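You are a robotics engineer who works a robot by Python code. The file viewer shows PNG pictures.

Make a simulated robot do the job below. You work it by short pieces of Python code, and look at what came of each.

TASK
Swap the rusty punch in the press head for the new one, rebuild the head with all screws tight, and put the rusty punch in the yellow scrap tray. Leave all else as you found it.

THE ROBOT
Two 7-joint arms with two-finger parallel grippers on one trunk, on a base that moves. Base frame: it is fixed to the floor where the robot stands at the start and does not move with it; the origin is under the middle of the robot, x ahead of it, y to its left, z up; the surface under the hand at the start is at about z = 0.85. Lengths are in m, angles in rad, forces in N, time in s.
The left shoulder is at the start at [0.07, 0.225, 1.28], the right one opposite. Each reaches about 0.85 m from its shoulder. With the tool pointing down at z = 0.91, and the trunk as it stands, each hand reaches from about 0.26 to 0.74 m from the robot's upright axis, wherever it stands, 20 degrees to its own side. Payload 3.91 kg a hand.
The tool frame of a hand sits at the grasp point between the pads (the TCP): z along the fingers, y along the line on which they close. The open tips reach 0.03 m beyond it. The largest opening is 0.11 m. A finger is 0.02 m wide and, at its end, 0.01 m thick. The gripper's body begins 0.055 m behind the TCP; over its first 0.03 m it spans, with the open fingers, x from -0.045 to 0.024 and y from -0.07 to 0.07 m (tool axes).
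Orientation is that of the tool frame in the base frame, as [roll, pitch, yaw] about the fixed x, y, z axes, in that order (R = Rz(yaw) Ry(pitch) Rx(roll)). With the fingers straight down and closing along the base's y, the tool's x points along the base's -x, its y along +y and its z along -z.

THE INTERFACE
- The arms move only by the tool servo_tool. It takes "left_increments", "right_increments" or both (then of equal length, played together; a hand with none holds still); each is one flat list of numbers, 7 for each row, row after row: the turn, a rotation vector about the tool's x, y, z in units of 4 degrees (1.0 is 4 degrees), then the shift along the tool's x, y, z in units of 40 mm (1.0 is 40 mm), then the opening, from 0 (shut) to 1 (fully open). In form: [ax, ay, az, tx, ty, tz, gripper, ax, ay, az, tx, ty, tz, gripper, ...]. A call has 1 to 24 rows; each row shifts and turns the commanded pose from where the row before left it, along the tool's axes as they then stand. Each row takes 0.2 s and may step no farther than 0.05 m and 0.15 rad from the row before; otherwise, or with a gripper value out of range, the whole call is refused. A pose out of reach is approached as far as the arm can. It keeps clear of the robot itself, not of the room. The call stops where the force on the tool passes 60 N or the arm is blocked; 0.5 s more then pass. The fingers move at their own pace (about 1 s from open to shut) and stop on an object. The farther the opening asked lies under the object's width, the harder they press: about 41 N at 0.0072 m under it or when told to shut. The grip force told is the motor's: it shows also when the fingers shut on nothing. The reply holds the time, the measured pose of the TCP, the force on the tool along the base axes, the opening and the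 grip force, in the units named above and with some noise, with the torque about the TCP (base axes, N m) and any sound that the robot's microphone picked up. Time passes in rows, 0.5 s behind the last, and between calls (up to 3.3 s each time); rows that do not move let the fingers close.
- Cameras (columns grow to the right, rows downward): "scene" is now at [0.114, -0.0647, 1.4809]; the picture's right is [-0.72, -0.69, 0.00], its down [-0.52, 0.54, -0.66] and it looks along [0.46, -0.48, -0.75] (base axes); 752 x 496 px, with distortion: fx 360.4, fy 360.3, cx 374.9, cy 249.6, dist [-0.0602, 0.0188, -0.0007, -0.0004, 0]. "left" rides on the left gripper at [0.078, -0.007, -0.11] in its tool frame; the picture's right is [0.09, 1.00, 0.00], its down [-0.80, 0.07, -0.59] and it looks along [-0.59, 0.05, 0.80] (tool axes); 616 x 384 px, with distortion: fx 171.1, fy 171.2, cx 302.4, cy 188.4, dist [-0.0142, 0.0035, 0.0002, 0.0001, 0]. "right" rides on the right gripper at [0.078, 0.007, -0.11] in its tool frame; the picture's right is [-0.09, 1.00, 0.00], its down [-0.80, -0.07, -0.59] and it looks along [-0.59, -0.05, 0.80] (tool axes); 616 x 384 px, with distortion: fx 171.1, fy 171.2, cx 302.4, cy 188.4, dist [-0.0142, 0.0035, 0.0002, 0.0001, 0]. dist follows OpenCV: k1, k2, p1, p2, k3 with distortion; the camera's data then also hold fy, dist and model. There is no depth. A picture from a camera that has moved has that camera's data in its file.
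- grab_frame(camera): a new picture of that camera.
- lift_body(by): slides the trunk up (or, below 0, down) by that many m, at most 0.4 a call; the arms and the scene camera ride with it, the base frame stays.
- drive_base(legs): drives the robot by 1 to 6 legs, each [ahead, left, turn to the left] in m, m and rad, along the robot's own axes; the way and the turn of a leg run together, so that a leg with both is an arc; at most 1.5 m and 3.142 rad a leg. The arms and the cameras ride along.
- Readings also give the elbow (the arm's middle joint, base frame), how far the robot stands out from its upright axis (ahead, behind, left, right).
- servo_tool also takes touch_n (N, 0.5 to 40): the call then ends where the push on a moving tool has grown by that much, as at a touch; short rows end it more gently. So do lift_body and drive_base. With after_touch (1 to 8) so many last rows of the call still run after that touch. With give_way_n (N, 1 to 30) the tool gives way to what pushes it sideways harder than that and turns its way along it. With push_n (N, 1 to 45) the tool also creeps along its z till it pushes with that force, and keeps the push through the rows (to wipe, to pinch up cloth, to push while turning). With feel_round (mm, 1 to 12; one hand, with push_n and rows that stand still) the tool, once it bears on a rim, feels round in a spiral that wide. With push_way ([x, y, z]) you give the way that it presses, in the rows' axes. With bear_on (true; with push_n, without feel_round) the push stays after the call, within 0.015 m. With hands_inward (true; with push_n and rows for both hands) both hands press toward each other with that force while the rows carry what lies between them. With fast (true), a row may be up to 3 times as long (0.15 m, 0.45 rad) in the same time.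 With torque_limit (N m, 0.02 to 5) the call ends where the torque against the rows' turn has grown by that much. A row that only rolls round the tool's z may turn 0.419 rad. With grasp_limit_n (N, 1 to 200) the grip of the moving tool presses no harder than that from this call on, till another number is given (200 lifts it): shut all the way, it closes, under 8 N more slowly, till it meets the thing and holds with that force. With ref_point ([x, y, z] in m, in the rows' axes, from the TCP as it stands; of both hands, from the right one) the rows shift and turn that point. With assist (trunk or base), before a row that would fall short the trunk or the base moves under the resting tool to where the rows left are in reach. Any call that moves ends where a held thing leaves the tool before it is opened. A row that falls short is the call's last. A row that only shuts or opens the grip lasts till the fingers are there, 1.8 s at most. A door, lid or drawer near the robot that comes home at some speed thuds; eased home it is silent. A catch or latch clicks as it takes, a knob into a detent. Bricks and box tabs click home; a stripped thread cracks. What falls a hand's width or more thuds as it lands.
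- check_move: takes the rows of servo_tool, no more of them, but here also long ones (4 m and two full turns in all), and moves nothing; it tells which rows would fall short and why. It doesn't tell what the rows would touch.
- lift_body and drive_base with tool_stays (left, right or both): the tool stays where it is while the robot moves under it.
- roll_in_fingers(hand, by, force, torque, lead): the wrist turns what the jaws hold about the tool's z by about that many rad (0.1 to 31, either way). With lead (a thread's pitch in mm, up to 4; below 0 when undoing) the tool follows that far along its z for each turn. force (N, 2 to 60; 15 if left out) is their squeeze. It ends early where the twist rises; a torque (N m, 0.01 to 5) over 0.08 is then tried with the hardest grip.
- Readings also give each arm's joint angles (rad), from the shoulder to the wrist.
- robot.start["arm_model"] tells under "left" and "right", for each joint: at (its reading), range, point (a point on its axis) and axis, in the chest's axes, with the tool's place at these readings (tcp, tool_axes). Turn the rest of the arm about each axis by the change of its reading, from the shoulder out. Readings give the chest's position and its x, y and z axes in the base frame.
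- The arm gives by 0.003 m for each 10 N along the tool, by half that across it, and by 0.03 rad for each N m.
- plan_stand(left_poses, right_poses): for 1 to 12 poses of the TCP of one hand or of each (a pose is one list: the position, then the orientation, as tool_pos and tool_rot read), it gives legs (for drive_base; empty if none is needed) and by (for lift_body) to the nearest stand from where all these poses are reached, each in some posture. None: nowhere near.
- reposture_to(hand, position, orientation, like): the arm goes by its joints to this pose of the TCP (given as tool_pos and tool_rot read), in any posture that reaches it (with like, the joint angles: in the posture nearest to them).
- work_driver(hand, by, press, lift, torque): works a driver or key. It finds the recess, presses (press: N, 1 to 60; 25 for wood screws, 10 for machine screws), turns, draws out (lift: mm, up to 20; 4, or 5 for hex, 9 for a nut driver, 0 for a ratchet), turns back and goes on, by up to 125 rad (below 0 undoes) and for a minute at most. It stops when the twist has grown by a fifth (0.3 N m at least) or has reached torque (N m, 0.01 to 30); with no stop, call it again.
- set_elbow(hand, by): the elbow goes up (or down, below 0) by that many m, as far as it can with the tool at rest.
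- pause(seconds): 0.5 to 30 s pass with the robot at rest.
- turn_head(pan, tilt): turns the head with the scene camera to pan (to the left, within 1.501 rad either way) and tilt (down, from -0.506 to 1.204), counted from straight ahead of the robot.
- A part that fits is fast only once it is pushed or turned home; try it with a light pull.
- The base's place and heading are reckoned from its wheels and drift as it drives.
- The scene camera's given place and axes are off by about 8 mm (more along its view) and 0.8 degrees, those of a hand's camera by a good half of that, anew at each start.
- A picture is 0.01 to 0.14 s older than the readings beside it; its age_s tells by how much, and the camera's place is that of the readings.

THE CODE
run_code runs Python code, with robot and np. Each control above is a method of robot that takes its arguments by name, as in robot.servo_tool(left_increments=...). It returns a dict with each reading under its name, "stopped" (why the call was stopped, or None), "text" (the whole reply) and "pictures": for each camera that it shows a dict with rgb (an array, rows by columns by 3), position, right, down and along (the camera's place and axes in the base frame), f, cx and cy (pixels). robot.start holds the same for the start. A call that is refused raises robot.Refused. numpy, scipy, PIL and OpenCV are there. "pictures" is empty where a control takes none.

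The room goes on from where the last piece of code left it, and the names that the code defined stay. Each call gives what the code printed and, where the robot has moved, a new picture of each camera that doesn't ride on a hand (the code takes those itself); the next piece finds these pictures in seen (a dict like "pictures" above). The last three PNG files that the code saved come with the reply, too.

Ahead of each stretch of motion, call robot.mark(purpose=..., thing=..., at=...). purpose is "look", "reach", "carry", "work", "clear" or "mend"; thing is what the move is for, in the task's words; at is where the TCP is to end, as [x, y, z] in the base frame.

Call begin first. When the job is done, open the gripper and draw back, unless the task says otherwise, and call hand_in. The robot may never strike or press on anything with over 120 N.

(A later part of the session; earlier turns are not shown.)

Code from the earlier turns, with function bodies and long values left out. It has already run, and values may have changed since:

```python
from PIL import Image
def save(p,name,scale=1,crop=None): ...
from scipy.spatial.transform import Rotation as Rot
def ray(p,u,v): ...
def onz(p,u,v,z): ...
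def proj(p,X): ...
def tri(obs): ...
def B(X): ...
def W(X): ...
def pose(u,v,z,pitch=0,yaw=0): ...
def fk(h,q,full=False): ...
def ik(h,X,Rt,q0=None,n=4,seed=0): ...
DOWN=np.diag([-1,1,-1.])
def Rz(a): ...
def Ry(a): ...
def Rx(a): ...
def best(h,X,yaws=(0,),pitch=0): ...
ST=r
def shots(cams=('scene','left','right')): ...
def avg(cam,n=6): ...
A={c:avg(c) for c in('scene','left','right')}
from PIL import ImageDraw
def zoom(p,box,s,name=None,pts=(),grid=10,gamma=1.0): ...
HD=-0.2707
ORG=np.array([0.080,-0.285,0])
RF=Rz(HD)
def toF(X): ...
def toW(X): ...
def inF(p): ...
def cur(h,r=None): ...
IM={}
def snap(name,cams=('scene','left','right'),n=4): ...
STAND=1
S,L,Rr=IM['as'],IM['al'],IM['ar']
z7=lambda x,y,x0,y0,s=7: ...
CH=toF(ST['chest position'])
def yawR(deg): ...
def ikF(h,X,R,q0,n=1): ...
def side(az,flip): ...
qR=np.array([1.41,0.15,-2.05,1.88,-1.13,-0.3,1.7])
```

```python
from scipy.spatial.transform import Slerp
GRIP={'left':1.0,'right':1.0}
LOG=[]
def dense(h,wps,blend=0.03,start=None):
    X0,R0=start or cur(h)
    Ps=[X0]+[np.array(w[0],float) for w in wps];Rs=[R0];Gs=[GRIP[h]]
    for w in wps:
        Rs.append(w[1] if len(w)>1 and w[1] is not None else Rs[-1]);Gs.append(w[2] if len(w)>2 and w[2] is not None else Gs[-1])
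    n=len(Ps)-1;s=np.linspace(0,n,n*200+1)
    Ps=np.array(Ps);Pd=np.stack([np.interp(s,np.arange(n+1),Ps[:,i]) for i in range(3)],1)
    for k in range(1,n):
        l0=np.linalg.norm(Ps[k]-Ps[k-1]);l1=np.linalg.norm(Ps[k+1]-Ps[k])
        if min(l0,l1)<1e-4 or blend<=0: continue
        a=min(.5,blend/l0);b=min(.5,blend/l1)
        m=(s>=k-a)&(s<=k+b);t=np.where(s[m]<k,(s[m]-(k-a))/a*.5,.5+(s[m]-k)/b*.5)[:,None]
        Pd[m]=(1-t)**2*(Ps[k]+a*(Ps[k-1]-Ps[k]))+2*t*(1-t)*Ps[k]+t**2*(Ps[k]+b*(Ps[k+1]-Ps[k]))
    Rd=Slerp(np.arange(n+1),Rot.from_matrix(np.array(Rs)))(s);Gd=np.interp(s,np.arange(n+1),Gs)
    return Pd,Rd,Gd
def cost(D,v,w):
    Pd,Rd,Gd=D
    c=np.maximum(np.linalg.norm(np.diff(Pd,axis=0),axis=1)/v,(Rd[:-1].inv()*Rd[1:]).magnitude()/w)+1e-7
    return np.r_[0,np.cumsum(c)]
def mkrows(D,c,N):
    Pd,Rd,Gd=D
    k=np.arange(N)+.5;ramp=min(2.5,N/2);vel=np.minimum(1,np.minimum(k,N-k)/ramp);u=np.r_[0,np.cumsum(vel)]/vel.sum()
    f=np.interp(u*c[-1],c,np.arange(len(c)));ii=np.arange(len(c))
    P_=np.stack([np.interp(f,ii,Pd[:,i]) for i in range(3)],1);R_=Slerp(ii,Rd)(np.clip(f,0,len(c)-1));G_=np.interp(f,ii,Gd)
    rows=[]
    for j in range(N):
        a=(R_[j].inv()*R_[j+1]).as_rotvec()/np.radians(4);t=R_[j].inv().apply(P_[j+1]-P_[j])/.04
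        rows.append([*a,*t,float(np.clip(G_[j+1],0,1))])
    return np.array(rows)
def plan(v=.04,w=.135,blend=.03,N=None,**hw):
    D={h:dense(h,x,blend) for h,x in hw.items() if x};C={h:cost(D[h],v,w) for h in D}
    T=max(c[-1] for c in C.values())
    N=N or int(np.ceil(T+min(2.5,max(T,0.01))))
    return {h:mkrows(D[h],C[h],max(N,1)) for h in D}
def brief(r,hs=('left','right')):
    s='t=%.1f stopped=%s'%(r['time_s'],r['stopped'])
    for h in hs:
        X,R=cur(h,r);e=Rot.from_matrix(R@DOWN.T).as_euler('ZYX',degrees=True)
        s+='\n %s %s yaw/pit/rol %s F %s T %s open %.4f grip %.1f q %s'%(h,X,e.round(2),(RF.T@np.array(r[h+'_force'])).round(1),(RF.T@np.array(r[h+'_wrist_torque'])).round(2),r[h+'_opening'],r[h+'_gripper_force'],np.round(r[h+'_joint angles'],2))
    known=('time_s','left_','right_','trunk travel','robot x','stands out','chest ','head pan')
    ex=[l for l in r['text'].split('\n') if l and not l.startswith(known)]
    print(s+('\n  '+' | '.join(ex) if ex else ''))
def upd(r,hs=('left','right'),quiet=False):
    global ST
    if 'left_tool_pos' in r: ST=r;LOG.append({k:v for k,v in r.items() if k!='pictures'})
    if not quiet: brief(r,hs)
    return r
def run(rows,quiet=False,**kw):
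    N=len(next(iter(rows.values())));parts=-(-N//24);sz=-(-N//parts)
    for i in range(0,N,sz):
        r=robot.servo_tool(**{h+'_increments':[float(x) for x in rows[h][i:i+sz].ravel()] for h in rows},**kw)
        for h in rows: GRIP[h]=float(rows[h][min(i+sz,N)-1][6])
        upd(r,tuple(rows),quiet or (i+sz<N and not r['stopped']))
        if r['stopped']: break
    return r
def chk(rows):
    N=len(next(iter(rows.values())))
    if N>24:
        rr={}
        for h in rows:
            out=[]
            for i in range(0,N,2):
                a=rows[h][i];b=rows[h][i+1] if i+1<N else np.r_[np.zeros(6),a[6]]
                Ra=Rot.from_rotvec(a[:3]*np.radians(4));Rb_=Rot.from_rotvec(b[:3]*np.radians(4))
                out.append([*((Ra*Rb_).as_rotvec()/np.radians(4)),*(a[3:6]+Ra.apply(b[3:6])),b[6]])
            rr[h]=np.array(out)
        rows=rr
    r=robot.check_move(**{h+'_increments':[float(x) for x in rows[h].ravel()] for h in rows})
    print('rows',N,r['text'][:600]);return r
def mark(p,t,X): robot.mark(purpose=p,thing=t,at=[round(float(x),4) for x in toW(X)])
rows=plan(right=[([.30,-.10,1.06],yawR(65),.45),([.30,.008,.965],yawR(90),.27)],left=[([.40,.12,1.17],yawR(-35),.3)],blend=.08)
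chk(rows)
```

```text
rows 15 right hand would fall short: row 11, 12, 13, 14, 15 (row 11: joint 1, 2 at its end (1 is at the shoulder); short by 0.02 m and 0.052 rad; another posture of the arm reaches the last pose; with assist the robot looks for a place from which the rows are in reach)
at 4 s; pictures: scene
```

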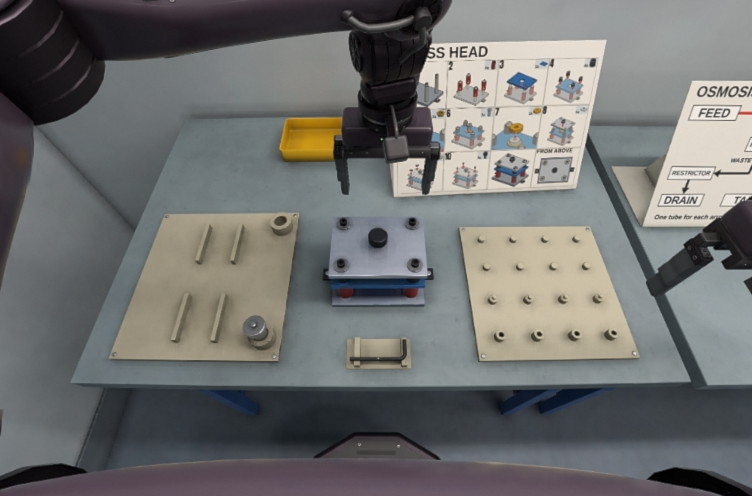

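```python
q0=np.array(ST['right_joint angles'])
q1,e,mg=ikF('right',[.30,.008,.99],yawR(90),qR);print(q1,e,mg)
for t in np.linspace(0,1,9):
    X,R,pts=fk('right',q0+(q1-q0)*t,1);print((X+CH).round(3),R[:,2].round(2),(pts[3]+CH).round(2))
for via in ([.42,-.33,1.04],[.46,-.25,1.08],[.36,-.3,1.0]):
    chk(plan(right=[(via,yawR(35),.6),([.30,.008,.965],yawR(90),.27)],blend=.1))
```

```text
[ 1.9586  0.1242 -1.978   2.1397 -1.0676  0.1447  1.9721] 1.082954453679934e-05 0.37356517218299246
[ 0.315 -0.381  1.132] [ 0. -0. -1.] [ 0.04 -0.45  1.47]
[ 0.331 -0.347  1.099] [ 0.08  0.25 -0.96] [ 0.03 -0.5   1.4 ]
[ 0.354 -0.282  1.075] [ 0.1   0.47 -0.88] [ 0.06 -0.52  1.32]
[ 0.37  -0.197  1.066] [ 0.04  0.61 -0.79] [ 0.11 -0.52  1.26]
[ 0.367 -0.107  1.068] [-0.06  0.67 -0.74] [ 0.19 -0.5   1.23]
[ 0.344 -0.03   1.069] [-0.18  0.62 -0.76] [ 0.26 -0.45  1.24]
[0.311 0.02  1.054] [-0.23  0.48 -0.84] [ 0.32 -0.39  1.27]
[0.29  0.032 1.024] [-0.18  0.26 -0.95] [ 0.35 -0.32  1.33]
[0.3   0.008 0.99 ] [-0. -0. -1.] [ 0.35 -0.24  1.39]
rows 16 right hand would fall short: row 12, 13, 14, 15, 16 (row 12: joint 1, 2 at its end (1 is at the shoulder); short by 0.02 m and 0.052 rad; another posture of the arm reaches the last pose; with assist the robot looks for a place from which the rows are in reach)
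rows 16 right hand would fall short: row 12, 13, 14, 15, 16 (row 12: joint 1, 2 at its end (1 is at the shoulder); short by 0.038 m and 0.105 rad; another posture of the arm reaches the last pose; with assist the robot looks for a place from which the rows are in reach)
rows 15 right hand would fall short: row 11, 12, 13, 14, 15 (row 11: joint 1, 2 at its end (1 is at the shoulder); short by 0.019 m and 0.052 rad; another posture of the arm reaches the last pose; with assist the robot looks for a place from which the rows are in reach)
at 4 s; pictures: scene
```

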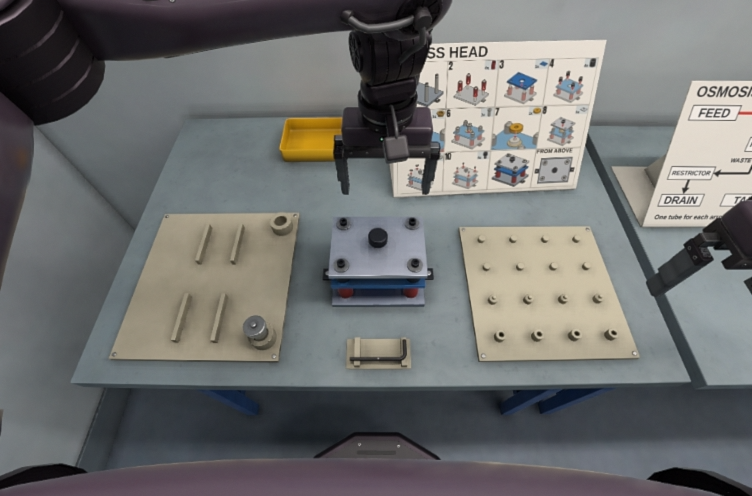

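```python
def repost(h,X,R,like):
    return upd(robot.reposture_to(hand=h,position=[float(x) for x in toW(X)],orientation=[float(x) for x in Rot.from_matrix(RF@R).as_euler('xyz')],like=[float(x) for x in like]),(h,))
XL=[.42,.15,1.16]
mark('reach','hex key (to take it over)',XL)
run(plan(left=[(XL,yawR(-35),.27)]))
XR=[.30,0.0,.99]
mark('reach','hex key',XR)
q1,e,mg=ikF('right',XR,yawR(90),qR)
repost('right',XR,yawR(90),q1)
snap('b')
save(IM['bl'],'l.png',2);save(IM['br'],'r.png',2)
```

```text
t=6.9 stopped=None
 left [0.4194 0.1525 1.1611] yaw/pit/rol [-35.17  -0.06  -0.03] F [0.5 0.4 0. ] T [ 0.01 -0.01 -0.01] open 0.0295 grip 0.0 q [ 2.44  0.63 -2.1   2.03 -1.29  0.61  2.26]
  left joints allow a turn about the tool's z of: [5.411, -0.698]
t=12.4 stopped=None
 right [ 0.3    -0.0006  0.9905] yaw/pit/rol [90.03 -0.06  0.03] F [ 0.   0.2 -0.7] T [-0.02  0.    0.01] open 0.1098 grip 0.0 q [ 1.96  0.16 -1.98  2.18 -1.08  0.13  1.97]
at 12 s; pictures: scene, l.png, r.png
```

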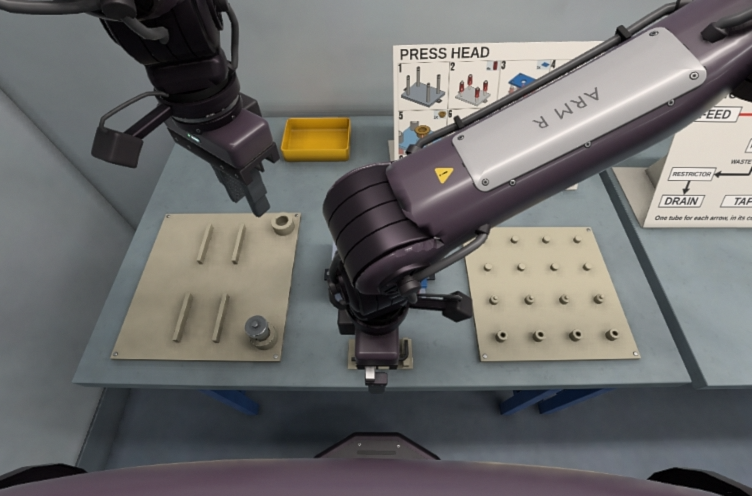

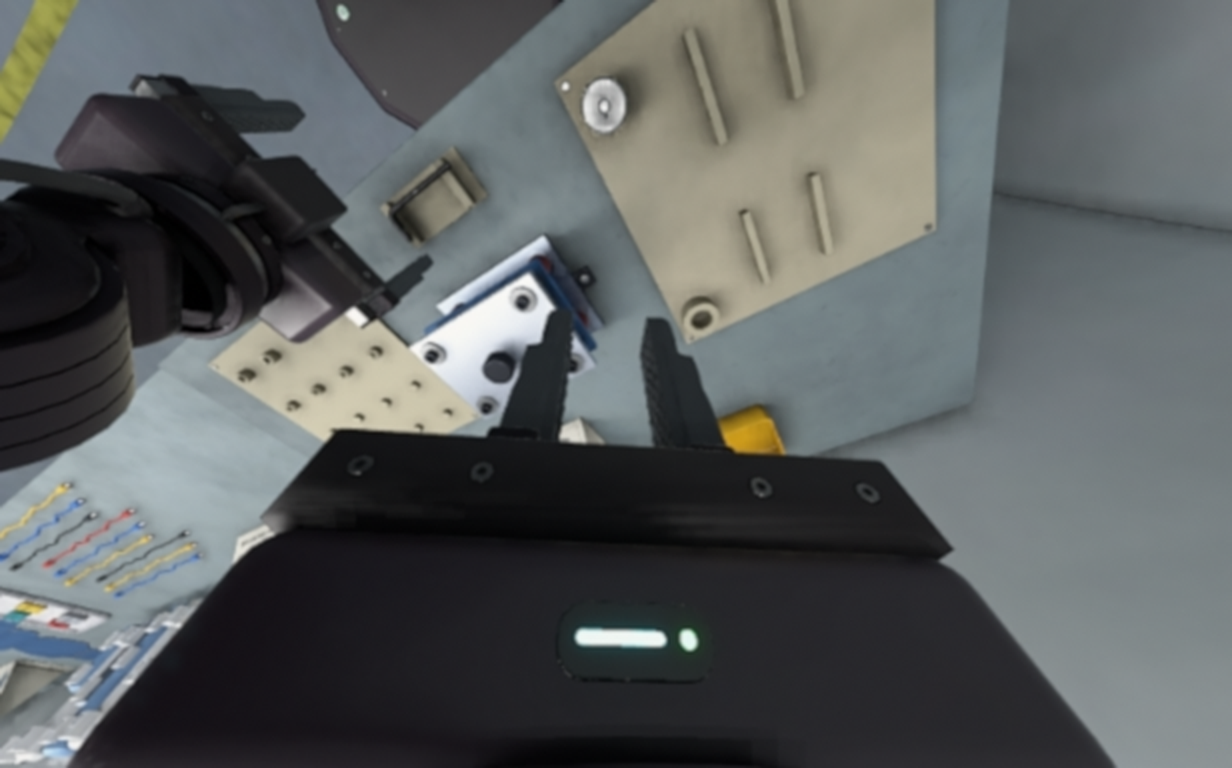

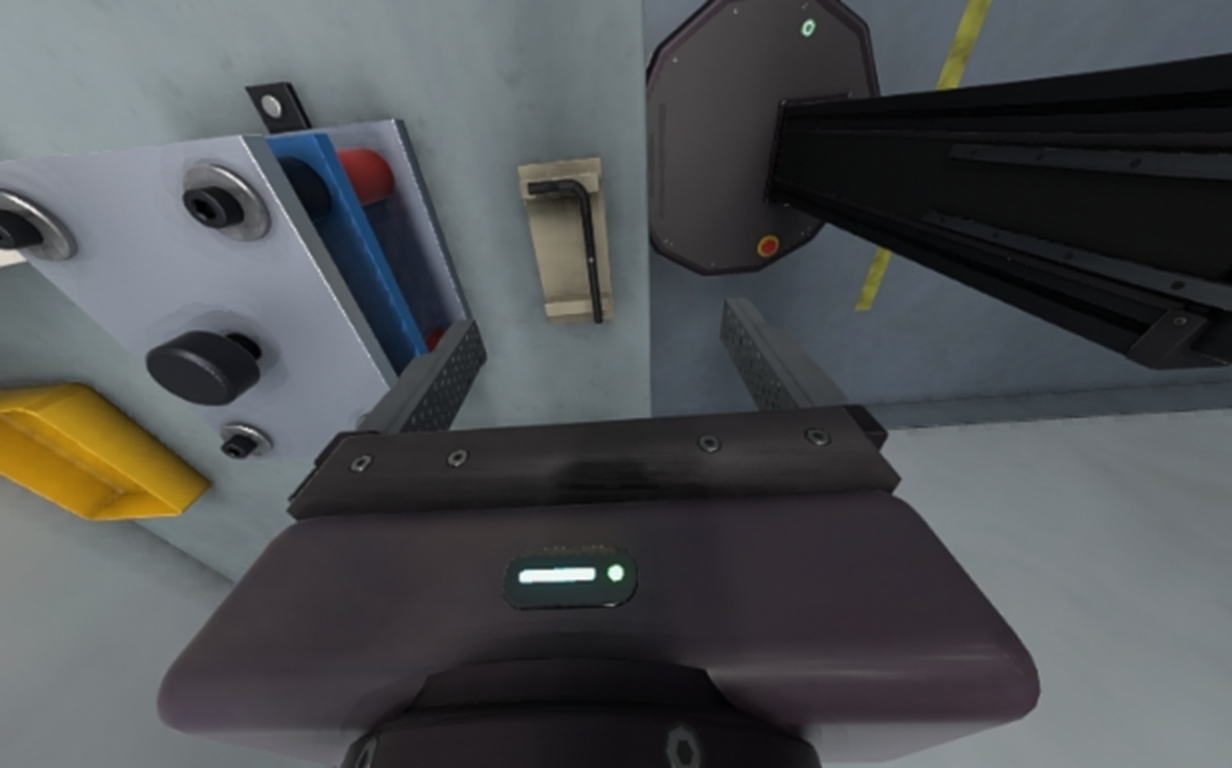

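```python
src=r'''
from scipy.ndimage import map_coordinates, gaussian_filter
PAR={};PRI={}
def par(n,v,s):
    PAR[n]=float(v);PRI[n]=(float(v),s)
def campose(name,Q):
    p=IM[name];c=p['cam'][0]
    R=np.stack([p['right'],p['down'],p['along']],1);U,_,Vt=np.linalg.svd(R);R=U@Vt
    d=np.array([Q[c+'_m%d'%i] for i in range(6)]);X=p['position']+R@d[:3];R=R@Rot.from_rotvec(d[3:]).as_matrix()
    if name+'_e0' in Q:
        e=np.array([Q[name+'_e%d'%i] for i in range(6)]);X=X+e[:3];R=Rot.from_rotvec(e[3:]).as_matrix()@R
    return X,R
def standT(k,Q):
    if k==1: return np.eye(3),np.zeros(3)
    return Rot.from_rotvec([Q['st%d_%d'%(k,i)] for i in (3,4,5)]).as_matrix(),np.array([Q['st%d_%d'%(k,i)] for i in range(3)])
def prj(p,X,R,Xw):
    c=(np.atleast_2d(Xw)-X)@R;x=c[:,0]/c[:,2];y=c[:,1]/c[:,2];k1,k2,p1,p2,k3=p['dist'];r2=x*x+y*y;f=1+k1*r2+k2*r2*r2
    return np.stack([p['f']*(x*f+2*p1*x*y+p2*(r2+2*x*x))+p['cx'],p['fy']*(y*f+p1*(r2+2*y*y)+2*p2*x*y)+p['cy']],1)
def PJ(name,Xw,Q=None,model=True):
    Q=Q or PAR;X,R=campose(name,Q)
    if model:
        Rs,ts=standT(IM[name]['stand'],Q);Xw=np.atleast_2d(Xw)@Rs.T+ts
    return prj(IM[name],X,R,np.array(Xw,float))
def cal(name):
    p=dict(IM[name]);X,R=campose(name,PAR);p['position']=X;p['right'],p['down'],p['along']=R.T;return p
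def loc(Q,o,x,y,z):
    a=Q[o+'a'];return np.array([Q[o+'x']+x*np.cos(a)-y*np.sin(a),Q[o+'y']+x*np.sin(a)+y*np.cos(a),z])
SG={'NL':(-1,1),'NR':(-1,-1),'FL':(1,1),'FR':(1,-1)}
def pt(Q,n):
    o,k=n.split('.')
    if o in('padR','padL','crad','plate') and k in SG: return loc(Q,o,SG[k][0]*Q[o+'hx'],SG[k][1]*Q[o+'hy'],Q[o+'z'])
    if o=='knob': return loc(Q,'plate',0,0,Q['knobz'])
    if o in('scr','wash'): return loc(Q,'plate',SG[k][0]*Q['sx'],SG[k][1]*Q['sy'],Q[o+'z'])
    if o=='hole': return loc(Q,'padR',Q['holex'],(1.5-int(k))*Q['holed'],Q['holez'])
    return np.array([Q[n+c] for c in 'xyz'])
OBS=[];EDG={}
def curvepts(Q,cv,t):
    if cv[0]=='L':
        a,b=pt(Q,cv[1]),pt(Q,cv[2]);return a+(b-a)*t[:,None]
    c=pt(Q,cv[1]);return c+Q[cv[2]]*np.stack([np.cos(t),np.sin(t),0*t],1)
def solve(free=None,imgs=None,verbose=True,wpt=1/.8):
    names=[n for n in PAR if (free is None or free(n))]
    obs=[o for o in OBS if imgs is None or o[0] in imgs];ed={k:v for k,v in EDG.items() if imgs is None or k in imgs}
    ims=sorted({o[0] for o in obs}|set(ed))
    def rim(Q,im):
        X,R=campose(im,Q);Rs,ts=standT(IM[im]['stand'],Q);p=IM[im];out=[]
        oo=[o for o in obs if o[0]==im]
        if oo: out.append(((prj(p,X,R,np.array([pt(Q,o[1]) for o in oo])@Rs.T+ts)-np.array([o[2:4] for o in oo]))*np.array([o[4] if len(o)>4 else wpt for o in oo])[:,None]).ravel())
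        if ed.get(im):
            Xw=np.vstack([curvepts(Q,cv,t) for cv,t,m,n,w in ed[im]])
            m=np.vstack([e[2] for e in ed[im]]);n=np.vstack([e[3] for e in ed[im]]);w=np.concatenate([np.full(len(e[1]),e[4]) for e in ed[im]])
            out.append(((prj(p,X,R,Xw@Rs.T+ts)-m)*n).sum(1)*w)
        return np.concatenate(out) if out else np.zeros(0)
    class T(dict):
        def __getitem__(s,k): s.used.add(k);return dict.__getitem__(s,k)
    dep={}
    for im in ims:
        Q=T(PAR);Q.used=set();rim(Q,im);dep[im]=[i for i,n in enumerate(names) if n in Q.used]
    sg=np.array([PRI[n][1] for n in names]);mu=np.array([PRI[n][0] for n in names])
    for it in range(5):
        x=np.array([PAR[n] for n in names]);H=np.diag(1/sg**2);g=(x-mu)/sg**2
        for im in ims:
            r0=rim(PAR,im);J=np.zeros((len(r0),len(dep[im])))
            for j,i in enumerate(dep[im]):
                Q=dict(PAR);Q[names[i]]+=1e-6;J[:,j]=(rim(Q,im)-r0)/1e-6
            w=1/(1+(r0/(1.5 if it else 4))**2)
            H[np.ix_(dep[im],dep[im])]+=J.T@(J*w[:,None]);g[dep[im]]+=J.T@(w*r0)
        x=x-np.linalg.solve(H,g)
        for n,v in zip(names,x): PAR[n]=float(v)
    sd=np.sqrt(np.diag(np.linalg.inv(H)));SD.update(dict(zip(names,sd)))
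    if verbose: print({im:round(float(np.median(np.abs(rim(PAR,im)))),2) for im in ims})
SD={}
def show(*pre):
    for q in pre: print(' '.join('%s=%.4f(%.1f)'%(n,PAR[n],SD.get(n,0)*1e3) for n in PAR if n.startswith(q)))
def imerr(name,sp=.0004,sr=.0015):
    for i in range(6): par(name+'_e%d'%i,0,sp if i<3 else sr)
'''
exec(src)
for c,sp,sr in(('s',.006,.010),('l',.004,.006),('r',.004,.006)):
    for i in range(6): par(c+'_m%d'%i,0,sp if i<3 else sr)
for o,x,y,z,hx,hy in(('padR',.44,-.315,.853,.14,.14),('padL',.455,.31,.853,.155,.155),('crad',.312,-.003,.853,.026,.056),('plate',.47,-.003,.956,.06,.08)):
    par(o+'x',x,.05);par(o+'y',y,.05);par(o+'z',z,.02);par(o+'a',0,.05);par(o+'hx',hx,.03);par(o+'hy',hy,.03)
par('knobz',.98,.02);par('sx',.042,.01);par('sy',.06,.01);par('scrz',.966,.01);par('washz',.958,.01);par('holex',-.1,.02);par('holed',.066,.01);par('holez',.868,.01)
h2=lambda x,y:(x/2-.5,y/2-.5)
def add(im,d,f=lambda x,y:(x,y)):
    for n,(x,y) in d.items(): OBS.append((im,n,*f(x,y)))
add('as',{'padR.FL':(85,71),'padR.FR':(868,67),'padR.NL':(204,873),'padR.NR':(1168,853),'hole.0':(338,717),'hole.1':(566,713),'hole.2':(792,710),'hole.3':(1013,707)},lambda x,y:z7(x,y,445,215,6))
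add('as',{'padL.FL':(386,84),'padL.FR':(1194,74),'padL.NL':(52,950),'padL.NR':(1071,962)},lambda x,y:z7(x,y,100,200,6))
add('as',{'plate.NL':(130,493),'plate.NR':(823,493),'plate.FL':(160,85),'plate.FR':(796,83),'knob.c':(475,210),'crad.FL':(258,937),'crad.FR':(697,935),'crad.NL':(252,1141),'crad.NR':(709,1140),'scr.NL':(216,398),'scr.NR':(738,398),'scr.FL':(233,111),'scr.FR':(717,109)},lambda x,y:z7(x,y,310,205))
add('al',{'plate.NL':(1186,218),'plate.NR':(88,89),'plate.FL':(948,960),'plate.FR':(160,902),'knob.c':(608,636),'scr.NL':(1046,350),'scr.NR':(222,256),'scr.FL':(888,892),'scr.FR':(246,841)},lambda x,y:z7(x,y,230,15))
add('al',{'padR.FL':(441,288),'padR.FR':(144,265),'padL.FL':(1003,365)},h2)
add('ar',{'plate.NL':(1106,661),'plate.NR':(460,701),'plate.FR':(301,1040),'knob.c':(733,921),'crad.NR':(464,137),'crad.NL':(893,91),'crad.FL':(778,310),'crad.FR':(390,337)},lambda x,y:z7(x,y,400,60))
add('ar',{'padR.NL':(810,184),'padR.NR':(531,211),'padR.FR':(572,414),'hole.0':(768,233),'hole.1':(703,239),'hole.2':(640,245),'hole.3':(577,250)},h2)
add('bl',{'padR.FL':(479,413),'padR.NR':(208,364),'padL.NR':(555,80),'padL.FR':(686,345),'padL.FL':(936,231),'crad.NL':(455,147),'crad.FL':(488,195),'crad.NR':(381,207),'crad.FR':(417,246),'plate.NL':(531,270),'plate.NR':(411,347),'knob.c':(498,368)},h2)
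add('br',{'crad.FR':(517,165),'crad.NR':(600,157),'crad.NL':(613,320),'crad.FL':(549,323),'plate.NR':(243,136),'knob.c':(187,370),'scr.NR':(201,209),'scr.FL':(235,450)},h2)
for n in('as','al','ar','bl','br'): imerr(n)
solve();show('s_m','l_m','r_m','padR','padL','crad','plate','kn','sx','sy','scr','hole')
zoom(IM['br'],(240,65,320,170),10,'a.png',pts=PJ('br',[pt(PAR,'crad.'+k) for k in SG]))
zoom(IM['br'],(0,55,240,240),5,'b.png',pts=PJ('br',[pt(PAR,o+'.'+k) for k in SG for o in('plate','scr')]),gamma=.7)
```

```text
{'al': 0.21, 'ar': 0.31, 'as': 0.18, 'bl': 0.58, 'br': 0.38}
s_m0=0.0027(2.5) s_m1=-0.0048(3.2) s_m2=0.0030(2.5) s_m3=0.0008(4.7) s_m4=-0.0064(3.7) s_m5=0.0008(3.2)
l_m0=-0.0001(1.4) l_m1=0.0002(2.0) l_m2=0.0070(2.2) l_m3=-0.0050(4.0) l_m4=0.0020(2.8) l_m5=-0.0011(3.0)
r_m0=0.0033(1.4) r_m1=0.0054(1.8) r_m2=0.0002(2.0) r_m3=0.0035(3.4) r_m4=-0.0020(2.9) r_m5=0.0001(2.8)
padRx=0.4451(1.5) padRy=-0.3130(1.2) padRz=0.8592(3.1) padRa=0.0015(3.8) padRhx=0.1391(0.8) padRhy=0.1400(0.8)
padLx=0.4639(1.8) padLy=0.3165(2.0) padLz=0.8608(3.6) padLa=0.0017(4.3) padLhx=0.1591(1.1) padLhy=0.1494(1.2)
cradx=0.3204(1.1) crady=-0.0032(1.1) cradz=0.8544(2.7) crada=-0.0018(6.1) cradhx=0.0255(0.3) cradhy=0.0552(0.4)
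platex=0.4754(1.3) platey=-0.0024(1.2) platez=0.9573(2.5) platea=0.0024(3.6) platehx=0.0596(0.4) platehy=0.0800(0.4)
knobz=0.9825(2.6)
sx=0.0416(0.4)
sy=0.0600(0.4)
scrz=0.9705(2.5)
holex=-0.0998(1.0) holed=0.0660(0.6) holez=0.8738(3.2)
at 12 s; pictures: a.png, b.png
```

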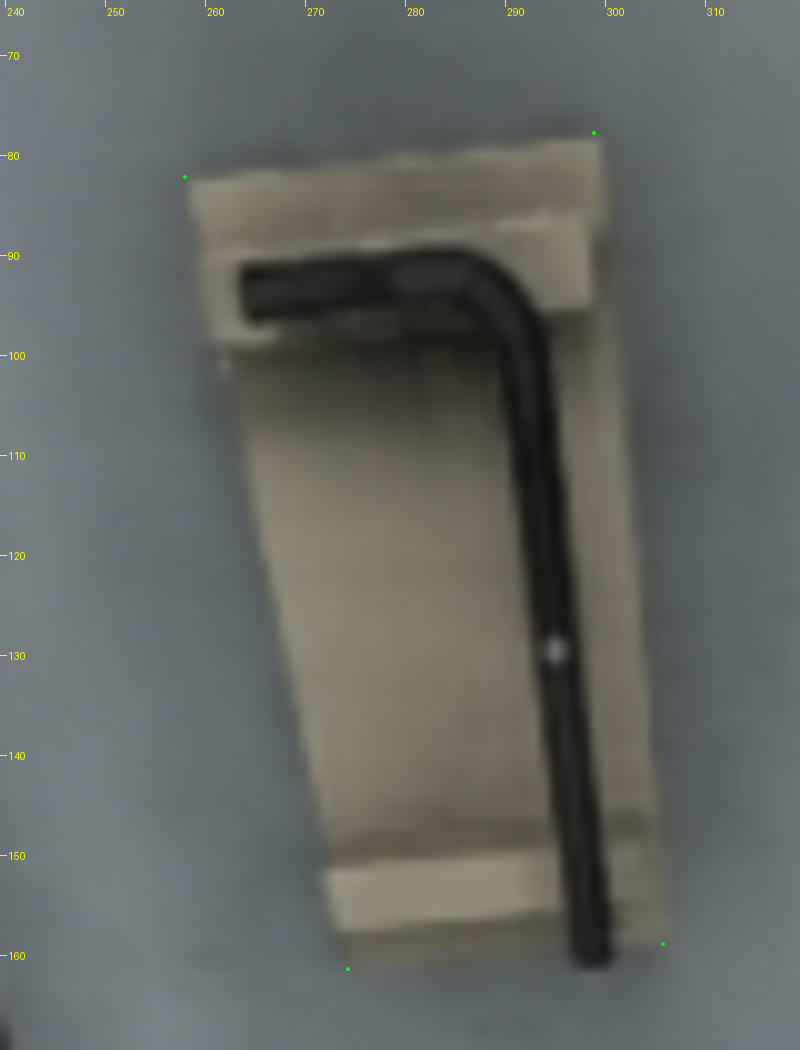

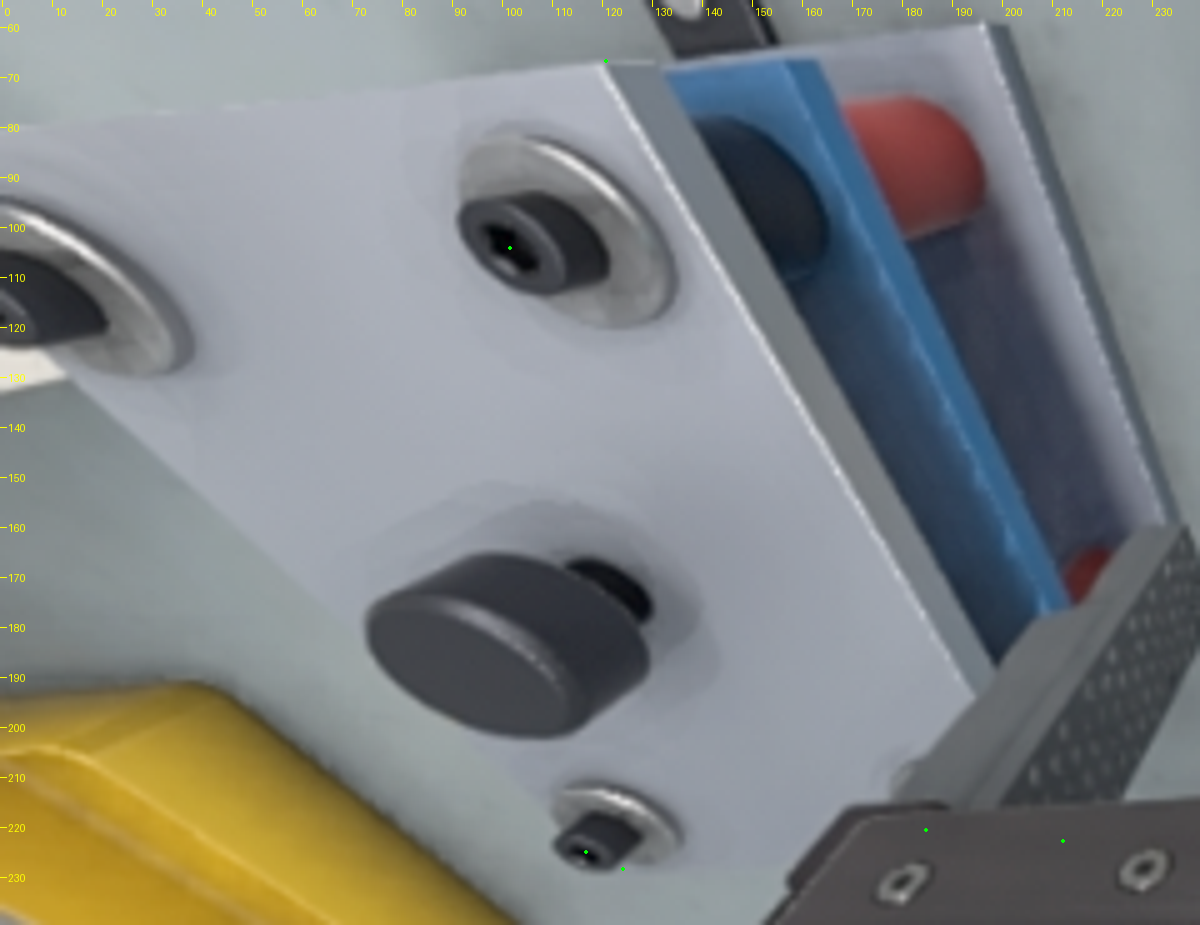

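```python
# nominal mounts from camera data vs readings
def nommount(c):
    h={'l':'left','r':'right'}[c];Ts=[];Rs=[]
    for n,p in IM.items():
        if p['cam']==h:
            X,R=p['tool'][h];Ts.append(R.T@(p['position']-X));Rs.append(R.T@np.stack([p['right'],p['down'],p['along']],1))
    return np.mean(Ts,0),Rot.from_matrix(np.array(Rs)).mean().as_matrix(),np.std(Ts,0)
print(nommount('l'),nommount('r'))
def toolpts(name,pts,h=None):
    p=IM[name];X,R=p['tool'][h or p['cam']];return PJ(name,np.array(pts)@R.T+X,model=False)
def fing(o): return [(x,s*(o/2+t),z) for x in(-.01,.01) for s in(-1,1) for t in (0,.01) for z in(.03,)]+[(x,s*o/2,z) for x in(-.01,.01) for s in(-1,1) for z in (.02,.01,0,-.01,-.02)]
a=zoom(IM['br'],(180,140,420,225),5,pts=toolpts('br',fing(.1098)),gamma=.6)
b=zoom(IM['al'],(180,140,420,225),5,pts=toolpts('al',fing(.11)),gamma=.6)
c=zoom(IM['bl'],(240,145,360,225),10,pts=toolpts('bl',fing(.0295)),gamma=.6)
def stack(ims,name,vert=True):
    w=max(i.width for i in ims) if vert else sum(i.width for i in ims);h=sum(i.height for i in ims) if vert else max(i.height for i in ims)
    o=Image.new('RGB',(w,h));k=0
    for i in ims: o.paste(i,(0,k) if vert else (k,0));k+=i.height if vert else i.width
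    o.save(name)
stack([a,b],'a.png');c.save('b.png')
zoom(IM['bl'],(180,60,255,130),10,'c.png',gamma=.7)
```

```text
(array([ 0.0783, -0.0066, -0.1106]), array([[ 0.088 , -0.8008, -0.5924],
       [ 0.9961,  0.07  ,  0.0533],
       [-0.0012, -0.5948,  0.8038]]), array([0.0009, 0.0006, 0.0011])) (array([ 0.0778,  0.0075, -0.1095]), array([[-0.0883, -0.8005, -0.5928],
       [ 0.9961, -0.0706, -0.0531],
       [ 0.0007, -0.5952,  0.8036]]), array([0.0012, 0.0009, 0.    ]))
at 12 s; pictures: a.png, b.png, c.png
```

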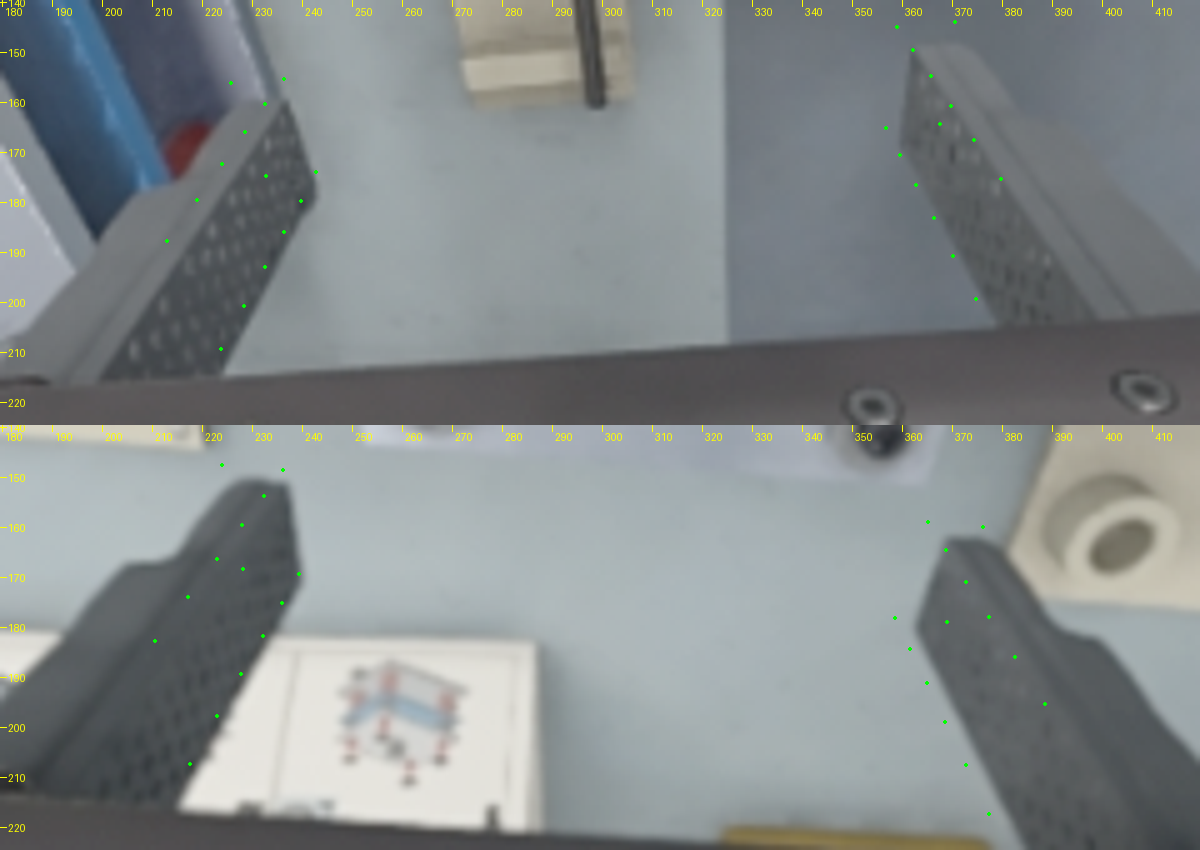

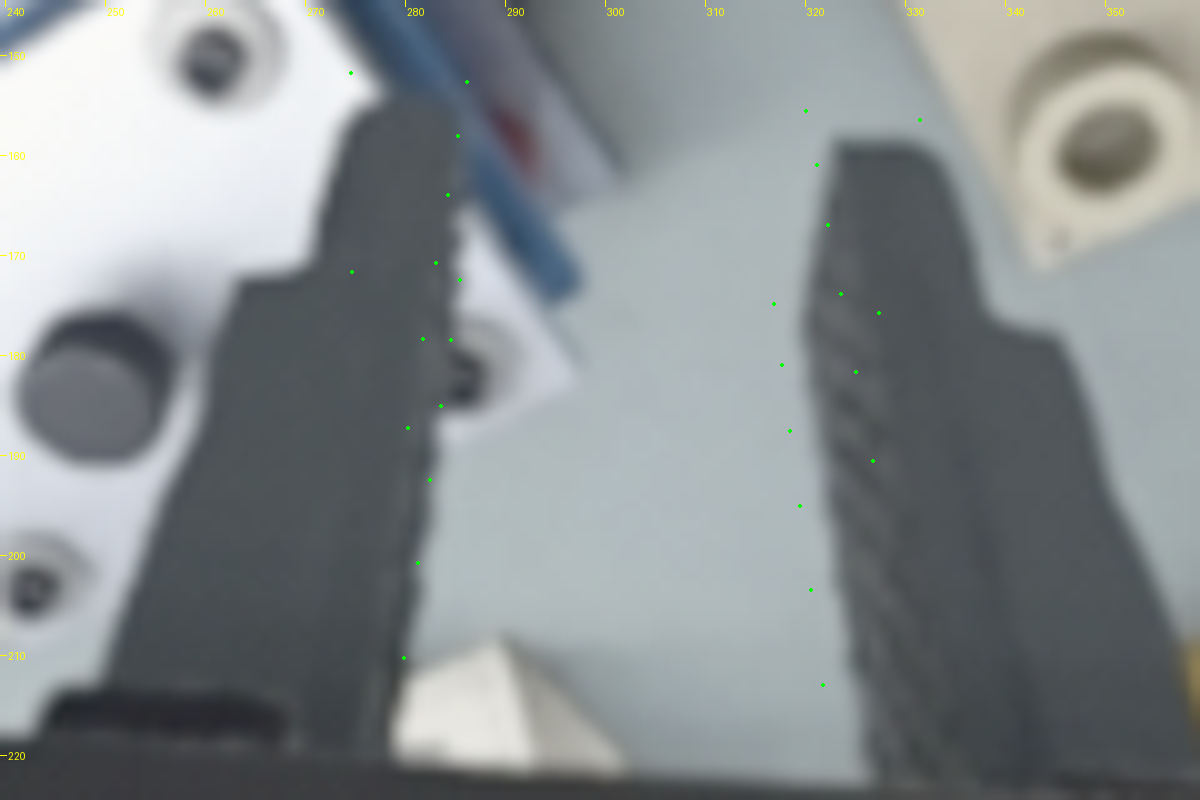

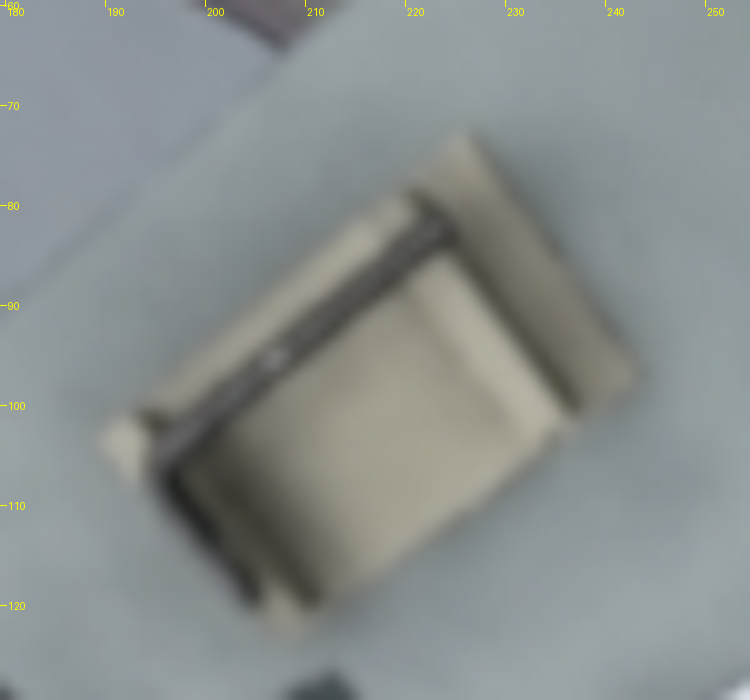

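```python
for r in LOG: print(cur('left',r)[0],cur('right',r)[0],toF(r['chest position']),r['robot x, y, heading'],np.array(r['chest axes'])[2])
for k in range(3):
    r=upd(robot.pause(seconds=0.5),quiet=True)
    print(cur('left',r)[0],cur('right',r)[0],toF(r['chest position']),r['robot x, y, heading'])
    for h in('left','right'):
        p=inF(robot.grab_frame(camera=h)['pictures'][h]);X,R=cur(h);print('   ',h,p['position'],R.T@(p['position']-X),p['along'])
print(IM['bl']['position'],IM['br']['position'],IM['bs']['position'],IM['as']['position'])
```

```text
[0.4194 0.1525 1.1611] [ 0.3193 -0.3805  1.1289] [0.0047 0.0016 1.2794] [0.0774, -0.2801, -0.266] [ 0.0025 -0.0017  1.    ]
[0.42   0.1552 1.16  ] [ 0.3    -0.0006  0.9905] [0.0067 0.0042 1.2812] [0.0774, -0.2801, -0.266] [ 0.0038 -0.0003  1.    ]
[0.42   0.1552 1.16  ] [ 0.3002 -0.0005  0.9906] [0.0067 0.0042 1.2812] [0.0774, -0.2801, -0.266]
    left [0.3513 0.1952 1.2717] [ 0.0792 -0.0071 -0.1118] [ 0.515  -0.3005 -0.8028]
    right [ 0.2918 -0.0773  1.1   ] [ 0.0767  0.0085 -0.1095] [ 0.0531  0.5936 -0.803 ]
[0.42   0.1552 1.16  ] [ 0.3002 -0.0005  0.9906] [0.0067 0.0042 1.2812] [0.0774, -0.2801, -0.266]
    left [0.3513 0.1952 1.2717] [ 0.0792 -0.0071 -0.1118] [ 0.515  -0.3005 -0.8028]
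    right [ 0.2918 -0.0772  1.1   ] [ 0.0766  0.0085 -0.1095] [ 0.0531  0.5936 -0.803 ]
[0.42   0.1552 1.16  ] [ 0.3001 -0.0005  0.9906] [0.0067 0.0042 1.2812] [0.0774, -0.2801, -0.266]
    left [0.3512 0.1952 1.2717] [ 0.0792 -0.0072 -0.1118] [ 0.515  -0.3005 -0.8028]
    right [ 0.2918 -0.0772  1.1   ] [ 0.0766  0.0084 -0.1095] [ 0.053   0.5936 -0.803 ]
[0.3513 0.1952 1.2717] [ 0.2917 -0.0773  1.0999] [0.1316 0.0045 1.469 ] [ 0.1315 -0.0001  1.4684]
at 14 s; pictures: scene
```

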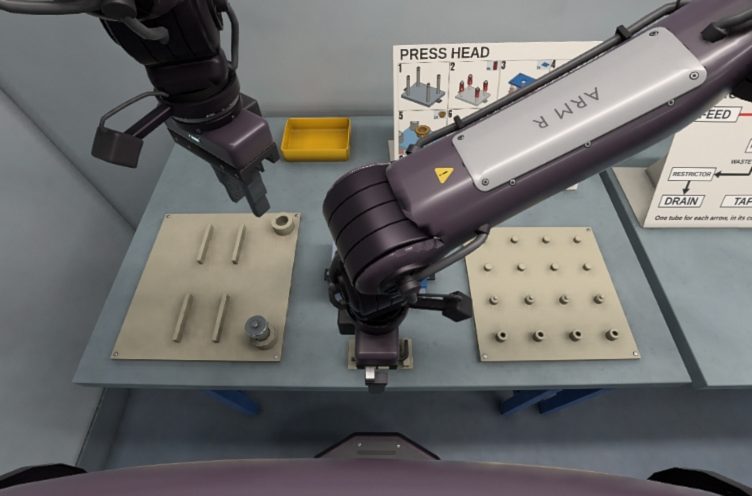

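```python
MN={}
for c,h,y in(('l','left',-.007),('r','right',.007)):
    _,Rm,_=nommount(c);MN[c]=(np.array([.078,y,-.110]),Rm)
    p=dict(IM['a'+c]);p['position']=MN[c][0];p['right'],p['down'],p['along']=Rm.T;p['stand']=1;p['cam']=c+'_tool';IM['T'+c]=p
par('fz',.03,.001);par('fhx',.0095,.001);par('fo',0,.001)
_pt0=pt
def pt(Q,n):
    if n.startswith('f:'):
        _,sx,sy,o=n.split(':');return np.array([float(sx)*Q['fhx'],float(sy)*(float(o)/2+Q['fo']),Q['fz']])
    return _pt0(Q,n)
add('Tr',{'f:1:-1:.1098':(237.1,159.5),'f:-1:-1:.1098':(243.1,178.5),'f:1:1:.1098':(361.9,148.9),'f:-1:1:.1098':(359.9,168.5)})
add('Tl',{'f:1:-1:.11':(237.1,150.9),'f:-1:-1:.11':(240.3,171.1),'f:1:1:.11':(368.9,161.9),'f:-1:1:.11':(362.7,180.1),'f:1:1:.0295':(322.7,158.6),'f:-1:1:.0295':(319.7,176.5),'f:-1:-1:.0295':(285.8,171.5)})
def newpt(n,X,s=.03):
    for c,v in zip('xyz',X): par(n+c,v,s)
newpt('key.e',[.305,.044,.872]);newpt('key.s',[.34,-.047,.872]);newpt('key.m',[.305,0,.875])
add('as',{'key.e':(279,1078),'key.s':(660,941),'key.m':(478,1073)},lambda x,y:z7(x,y,310,205))
add('ar',{'key.e':(921,146),'key.s':(489,320),'key.m':(731,171)},lambda x,y:z7(x,y,400,60))
add('br',{'key.e':(592,962),'key.s':(240,293),'key.m':(555,650)},lambda x,y:z7(x,y,240,65,10))
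add('bl',{'key.e':(452,220),'key.s':(260,603),'key.m':(276,357)},lambda x,y:z7(x,y,180,60,10))
for n in('al','ar','bl','br'): imerr(n,.0008,.001)
# table is level: pads and cradle base share one height
def pt(Q,n,_p=pt):
    X=_p(Q,n)
    if n[:4] in('padR','padL','crad'): X[2]=Q['padRz']
    return X
solve();show('s_m','l_m','r_m','f','padR','padL','crad','plate','kn','sx','sy','scr','hole','key')
```

```text
{'Tl': 0.26, 'Tr': 0.23, 'al': 0.24, 'ar': 0.34, 'as': 0.24, 'bl': 0.41, 'br': 0.34}
s_m0=0.0041(2.2) s_m1=-0.0046(2.9) s_m2=0.0064(1.9) s_m3=-0.0017(4.6) s_m4=-0.0069(3.6) s_m5=0.0020(2.8)
l_m0=-0.0014(0.5) l_m1=-0.0014(0.8) l_m2=0.0096(1.4) l_m3=-0.0037(3.4) l_m4=0.0023(2.5) l_m5=-0.0005(2.5)
r_m0=0.0030(0.6) r_m1=0.0030(0.8) r_m2=0.0022(1.3) r_m3=0.0040(3.1) r_m4=-0.0022(2.6) r_m5=0.0019(2.3)
fz=0.0294(0.9) fhx=0.0095(0.3) fo=0.0006(0.4)
padRx=0.4449(1.1) padRy=-0.3140(1.0) padRz=0.8541(1.8) padRa=-0.0006(3.4) padRhx=0.1393(0.7) padRhy=0.1403(0.7)
padLx=0.4653(1.5) padLy=0.3171(1.8) padLz=0.8530(20.0) padLa=0.0006(4.2) padLhx=0.1597(1.0) padLhy=0.1508(1.0)
cradx=0.3199(0.8) crady=-0.0042(0.8) cradz=0.8530(20.0) crada=-0.0043(6.0) cradhx=0.0254(0.3) cradhy=0.0548(0.4)
platex=0.4749(0.8) platey=-0.0034(0.7) platez=0.9546(1.6) platea=0.0017(3.4) platehx=0.0594(0.4) platehy=0.0797(0.4)
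knobz=0.9803(1.8)
sx=0.0414(0.4)
sy=0.0598(0.4)
scrz=0.9679(1.6)
holex=-0.1001(1.0) holed=0.0660(0.6) holez=0.8704(2.3)
key.ex=0.3049(1.0) key.ey=0.0436(1.1) key.ez=0.8723(2.2) key.sx=0.3379(0.9) key.sy=-0.0477(0.9) key.sz=0.8702(2.3) key.mx=0.3053(0.9) key.my=-0.0036(1.0) key.mz=0.8736(2.2)
at 14 s; pictures: none, as the robot has not moved
```

```python
def camtool(name):
    p=IM[name];c=p['cam'][0];Rc=np.stack([p['right'],p['down'],p['along']],1);U,_,Vt=np.linalg.svd(Rc);Rc=U@Vt
    R=Rc@MN[c][1].T;return p['position']-R@MN[c][0],R
def off(name):
    p=IM[name];return camtool(name)[0]-p['tool'][p['cam']][0]
print(off('br'))
XK=np.array([.305,.012,.8945])-off('br')
mark('reach','hex key',XK)
run(plan(right=[(XK+[0,0,.04],None,.25),(XK,yawR(90),.2)],v=.022))
snap('c',('right',))
print(off('cr'))
zoom(IM['cr'],(200,20,400,220),5,'a.png',gamma=.7,pts=PJ('cr',[pt(PAR,n) for n in('key.e','key.s','key.m','crad.NR','crad.FR')]))
```

```text
[-0.0013  0.0014 -0.0005]
t=15.6 stopped=None
 right [0.3058 0.0115 0.8938] yaw/pit/rol [90.09  0.4   0.03] F [-0.2  0.3  1.1] T [0.02 0.01 0.01] open 0.0229 grip 0.1 q [ 1.74  0.03 -2.15  1.99 -0.98 -0.06  1.88]
  right joints allow a turn about the tool's z of: [1.222, -2.793]
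[-0.0008 -0.0002 -0.0004]
at 16 s; pictures: scene, a.png
```

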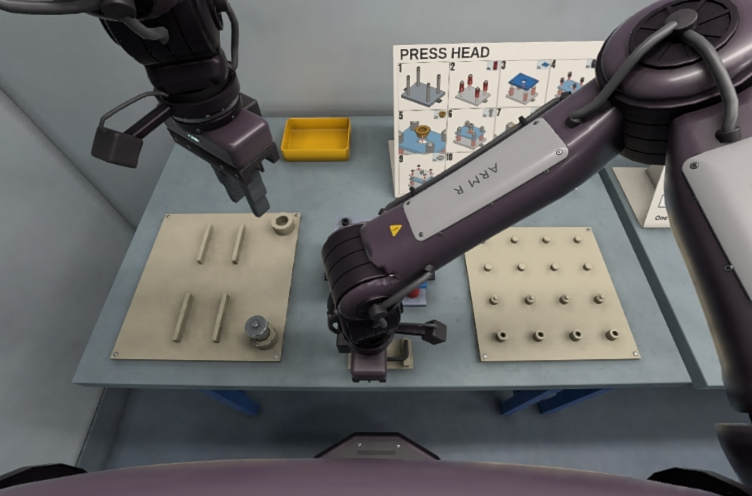

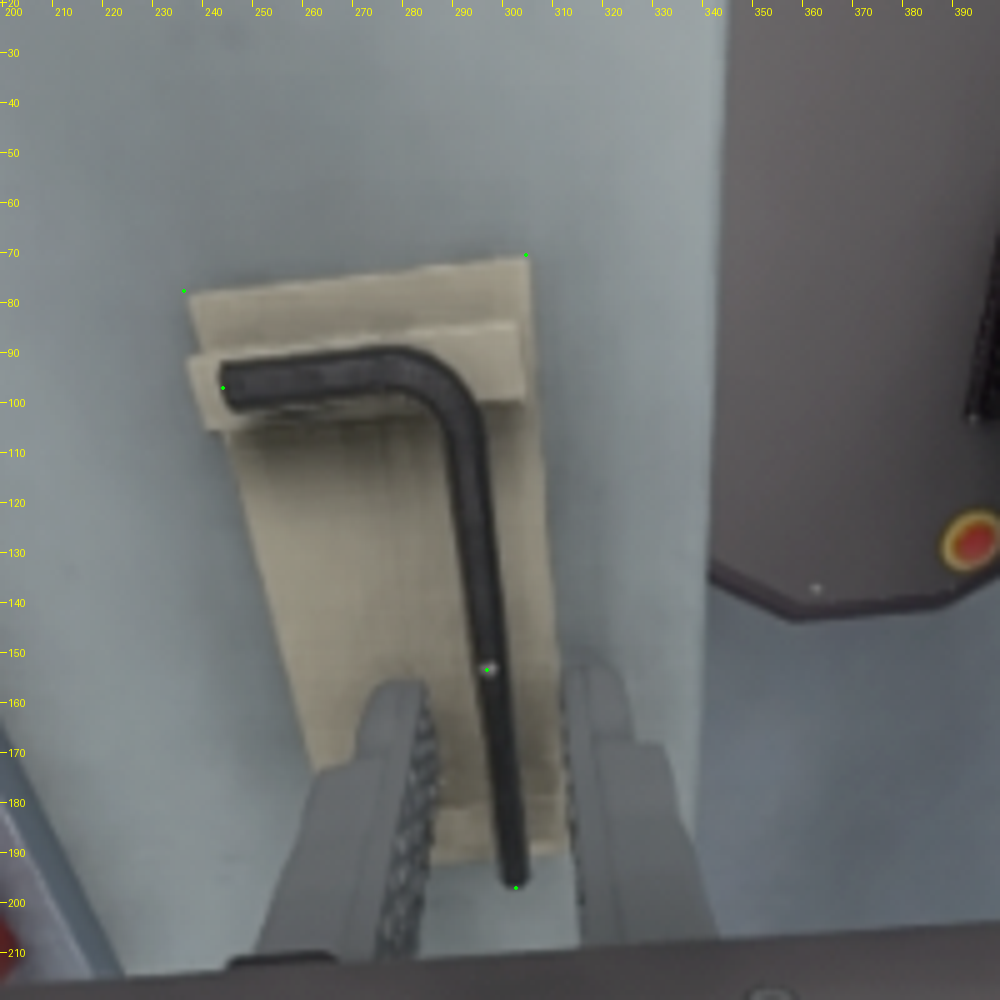

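```python
add('cr',{'key.e':(514,884),'key.s':(223,386),'key.m':(489,668),'crad.FR':(188,294),'crad.NR':(529,257)},lambda x,y:z7(x,y,200,20,5));imerr('cr',.0008,.001)
solve(verbose=False);show('key','r_m')
def grip(h,g,n=1,**kw):
    return run({h:np.array([[0,0,0,0,0,0,g]]*n,float)},**kw)
KEYPICK=cur('right');KEYPICKc=camtool('cr')
grip('right',0.0)
snap('d',('right',))
X,R=cur('right')
mark('carry','hex key',X+[0,0,.06])
run(plan(right=[(X+[0,0,.06],None,0)],v=.025))
snap('e',('right','left'))
stack([zoom(IM[n],(225,70,335,215),5,gamma=.7) for n in('dr','er')],'a.png',False)
save(IM['el'],'l.png',2)
```

```text
key.ex=0.3050(0.8) key.ey=0.0436(1.1) key.ez=0.8716(2.0) key.sx=0.3379(0.8) key.sy=-0.0478(0.7) key.sz=0.8701(2.2) key.mx=0.3052(0.7) key.my=-0.0036(0.9) key.mz=0.8732(2.1)
r_m0=0.0031(0.6) r_m1=0.0030(0.8) r_m2=0.0021(1.2) r_m3=0.0039(3.0) r_m4=-0.0025(2.5) r_m5=0.0016(2.2)
t=16.6 stopped=None
 right [0.3052 0.0115 0.8953] yaw/pit/rol [90.09  0.11  0.09] F [-0.3  0.6  0.7] T [-0.05  0.01  0.02] open 0.0056 grip 40.7 q [ 1.74  0.04 -2.15  1.99 -0.98 -0.06  1.88]
  right joints allow a turn about the tool's z of: [1.222, -2.793]
t=18.0 stopped=None
 right [0.3065 0.0125 0.9539] yaw/pit/rol [90.09  0.11  0.09] F [-0.2 -0.3  0.4] T [ 0.01 -0.02  0.02] open 0.0056 grip 41.1 q [ 1.88  0.09 -2.04  2.09 -1.05  0.06  1.94]
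  right joints allow a turn about the tool's z of: [1.047, -3.84]
at 18 s; pictures: scene, a.png, l.png
```

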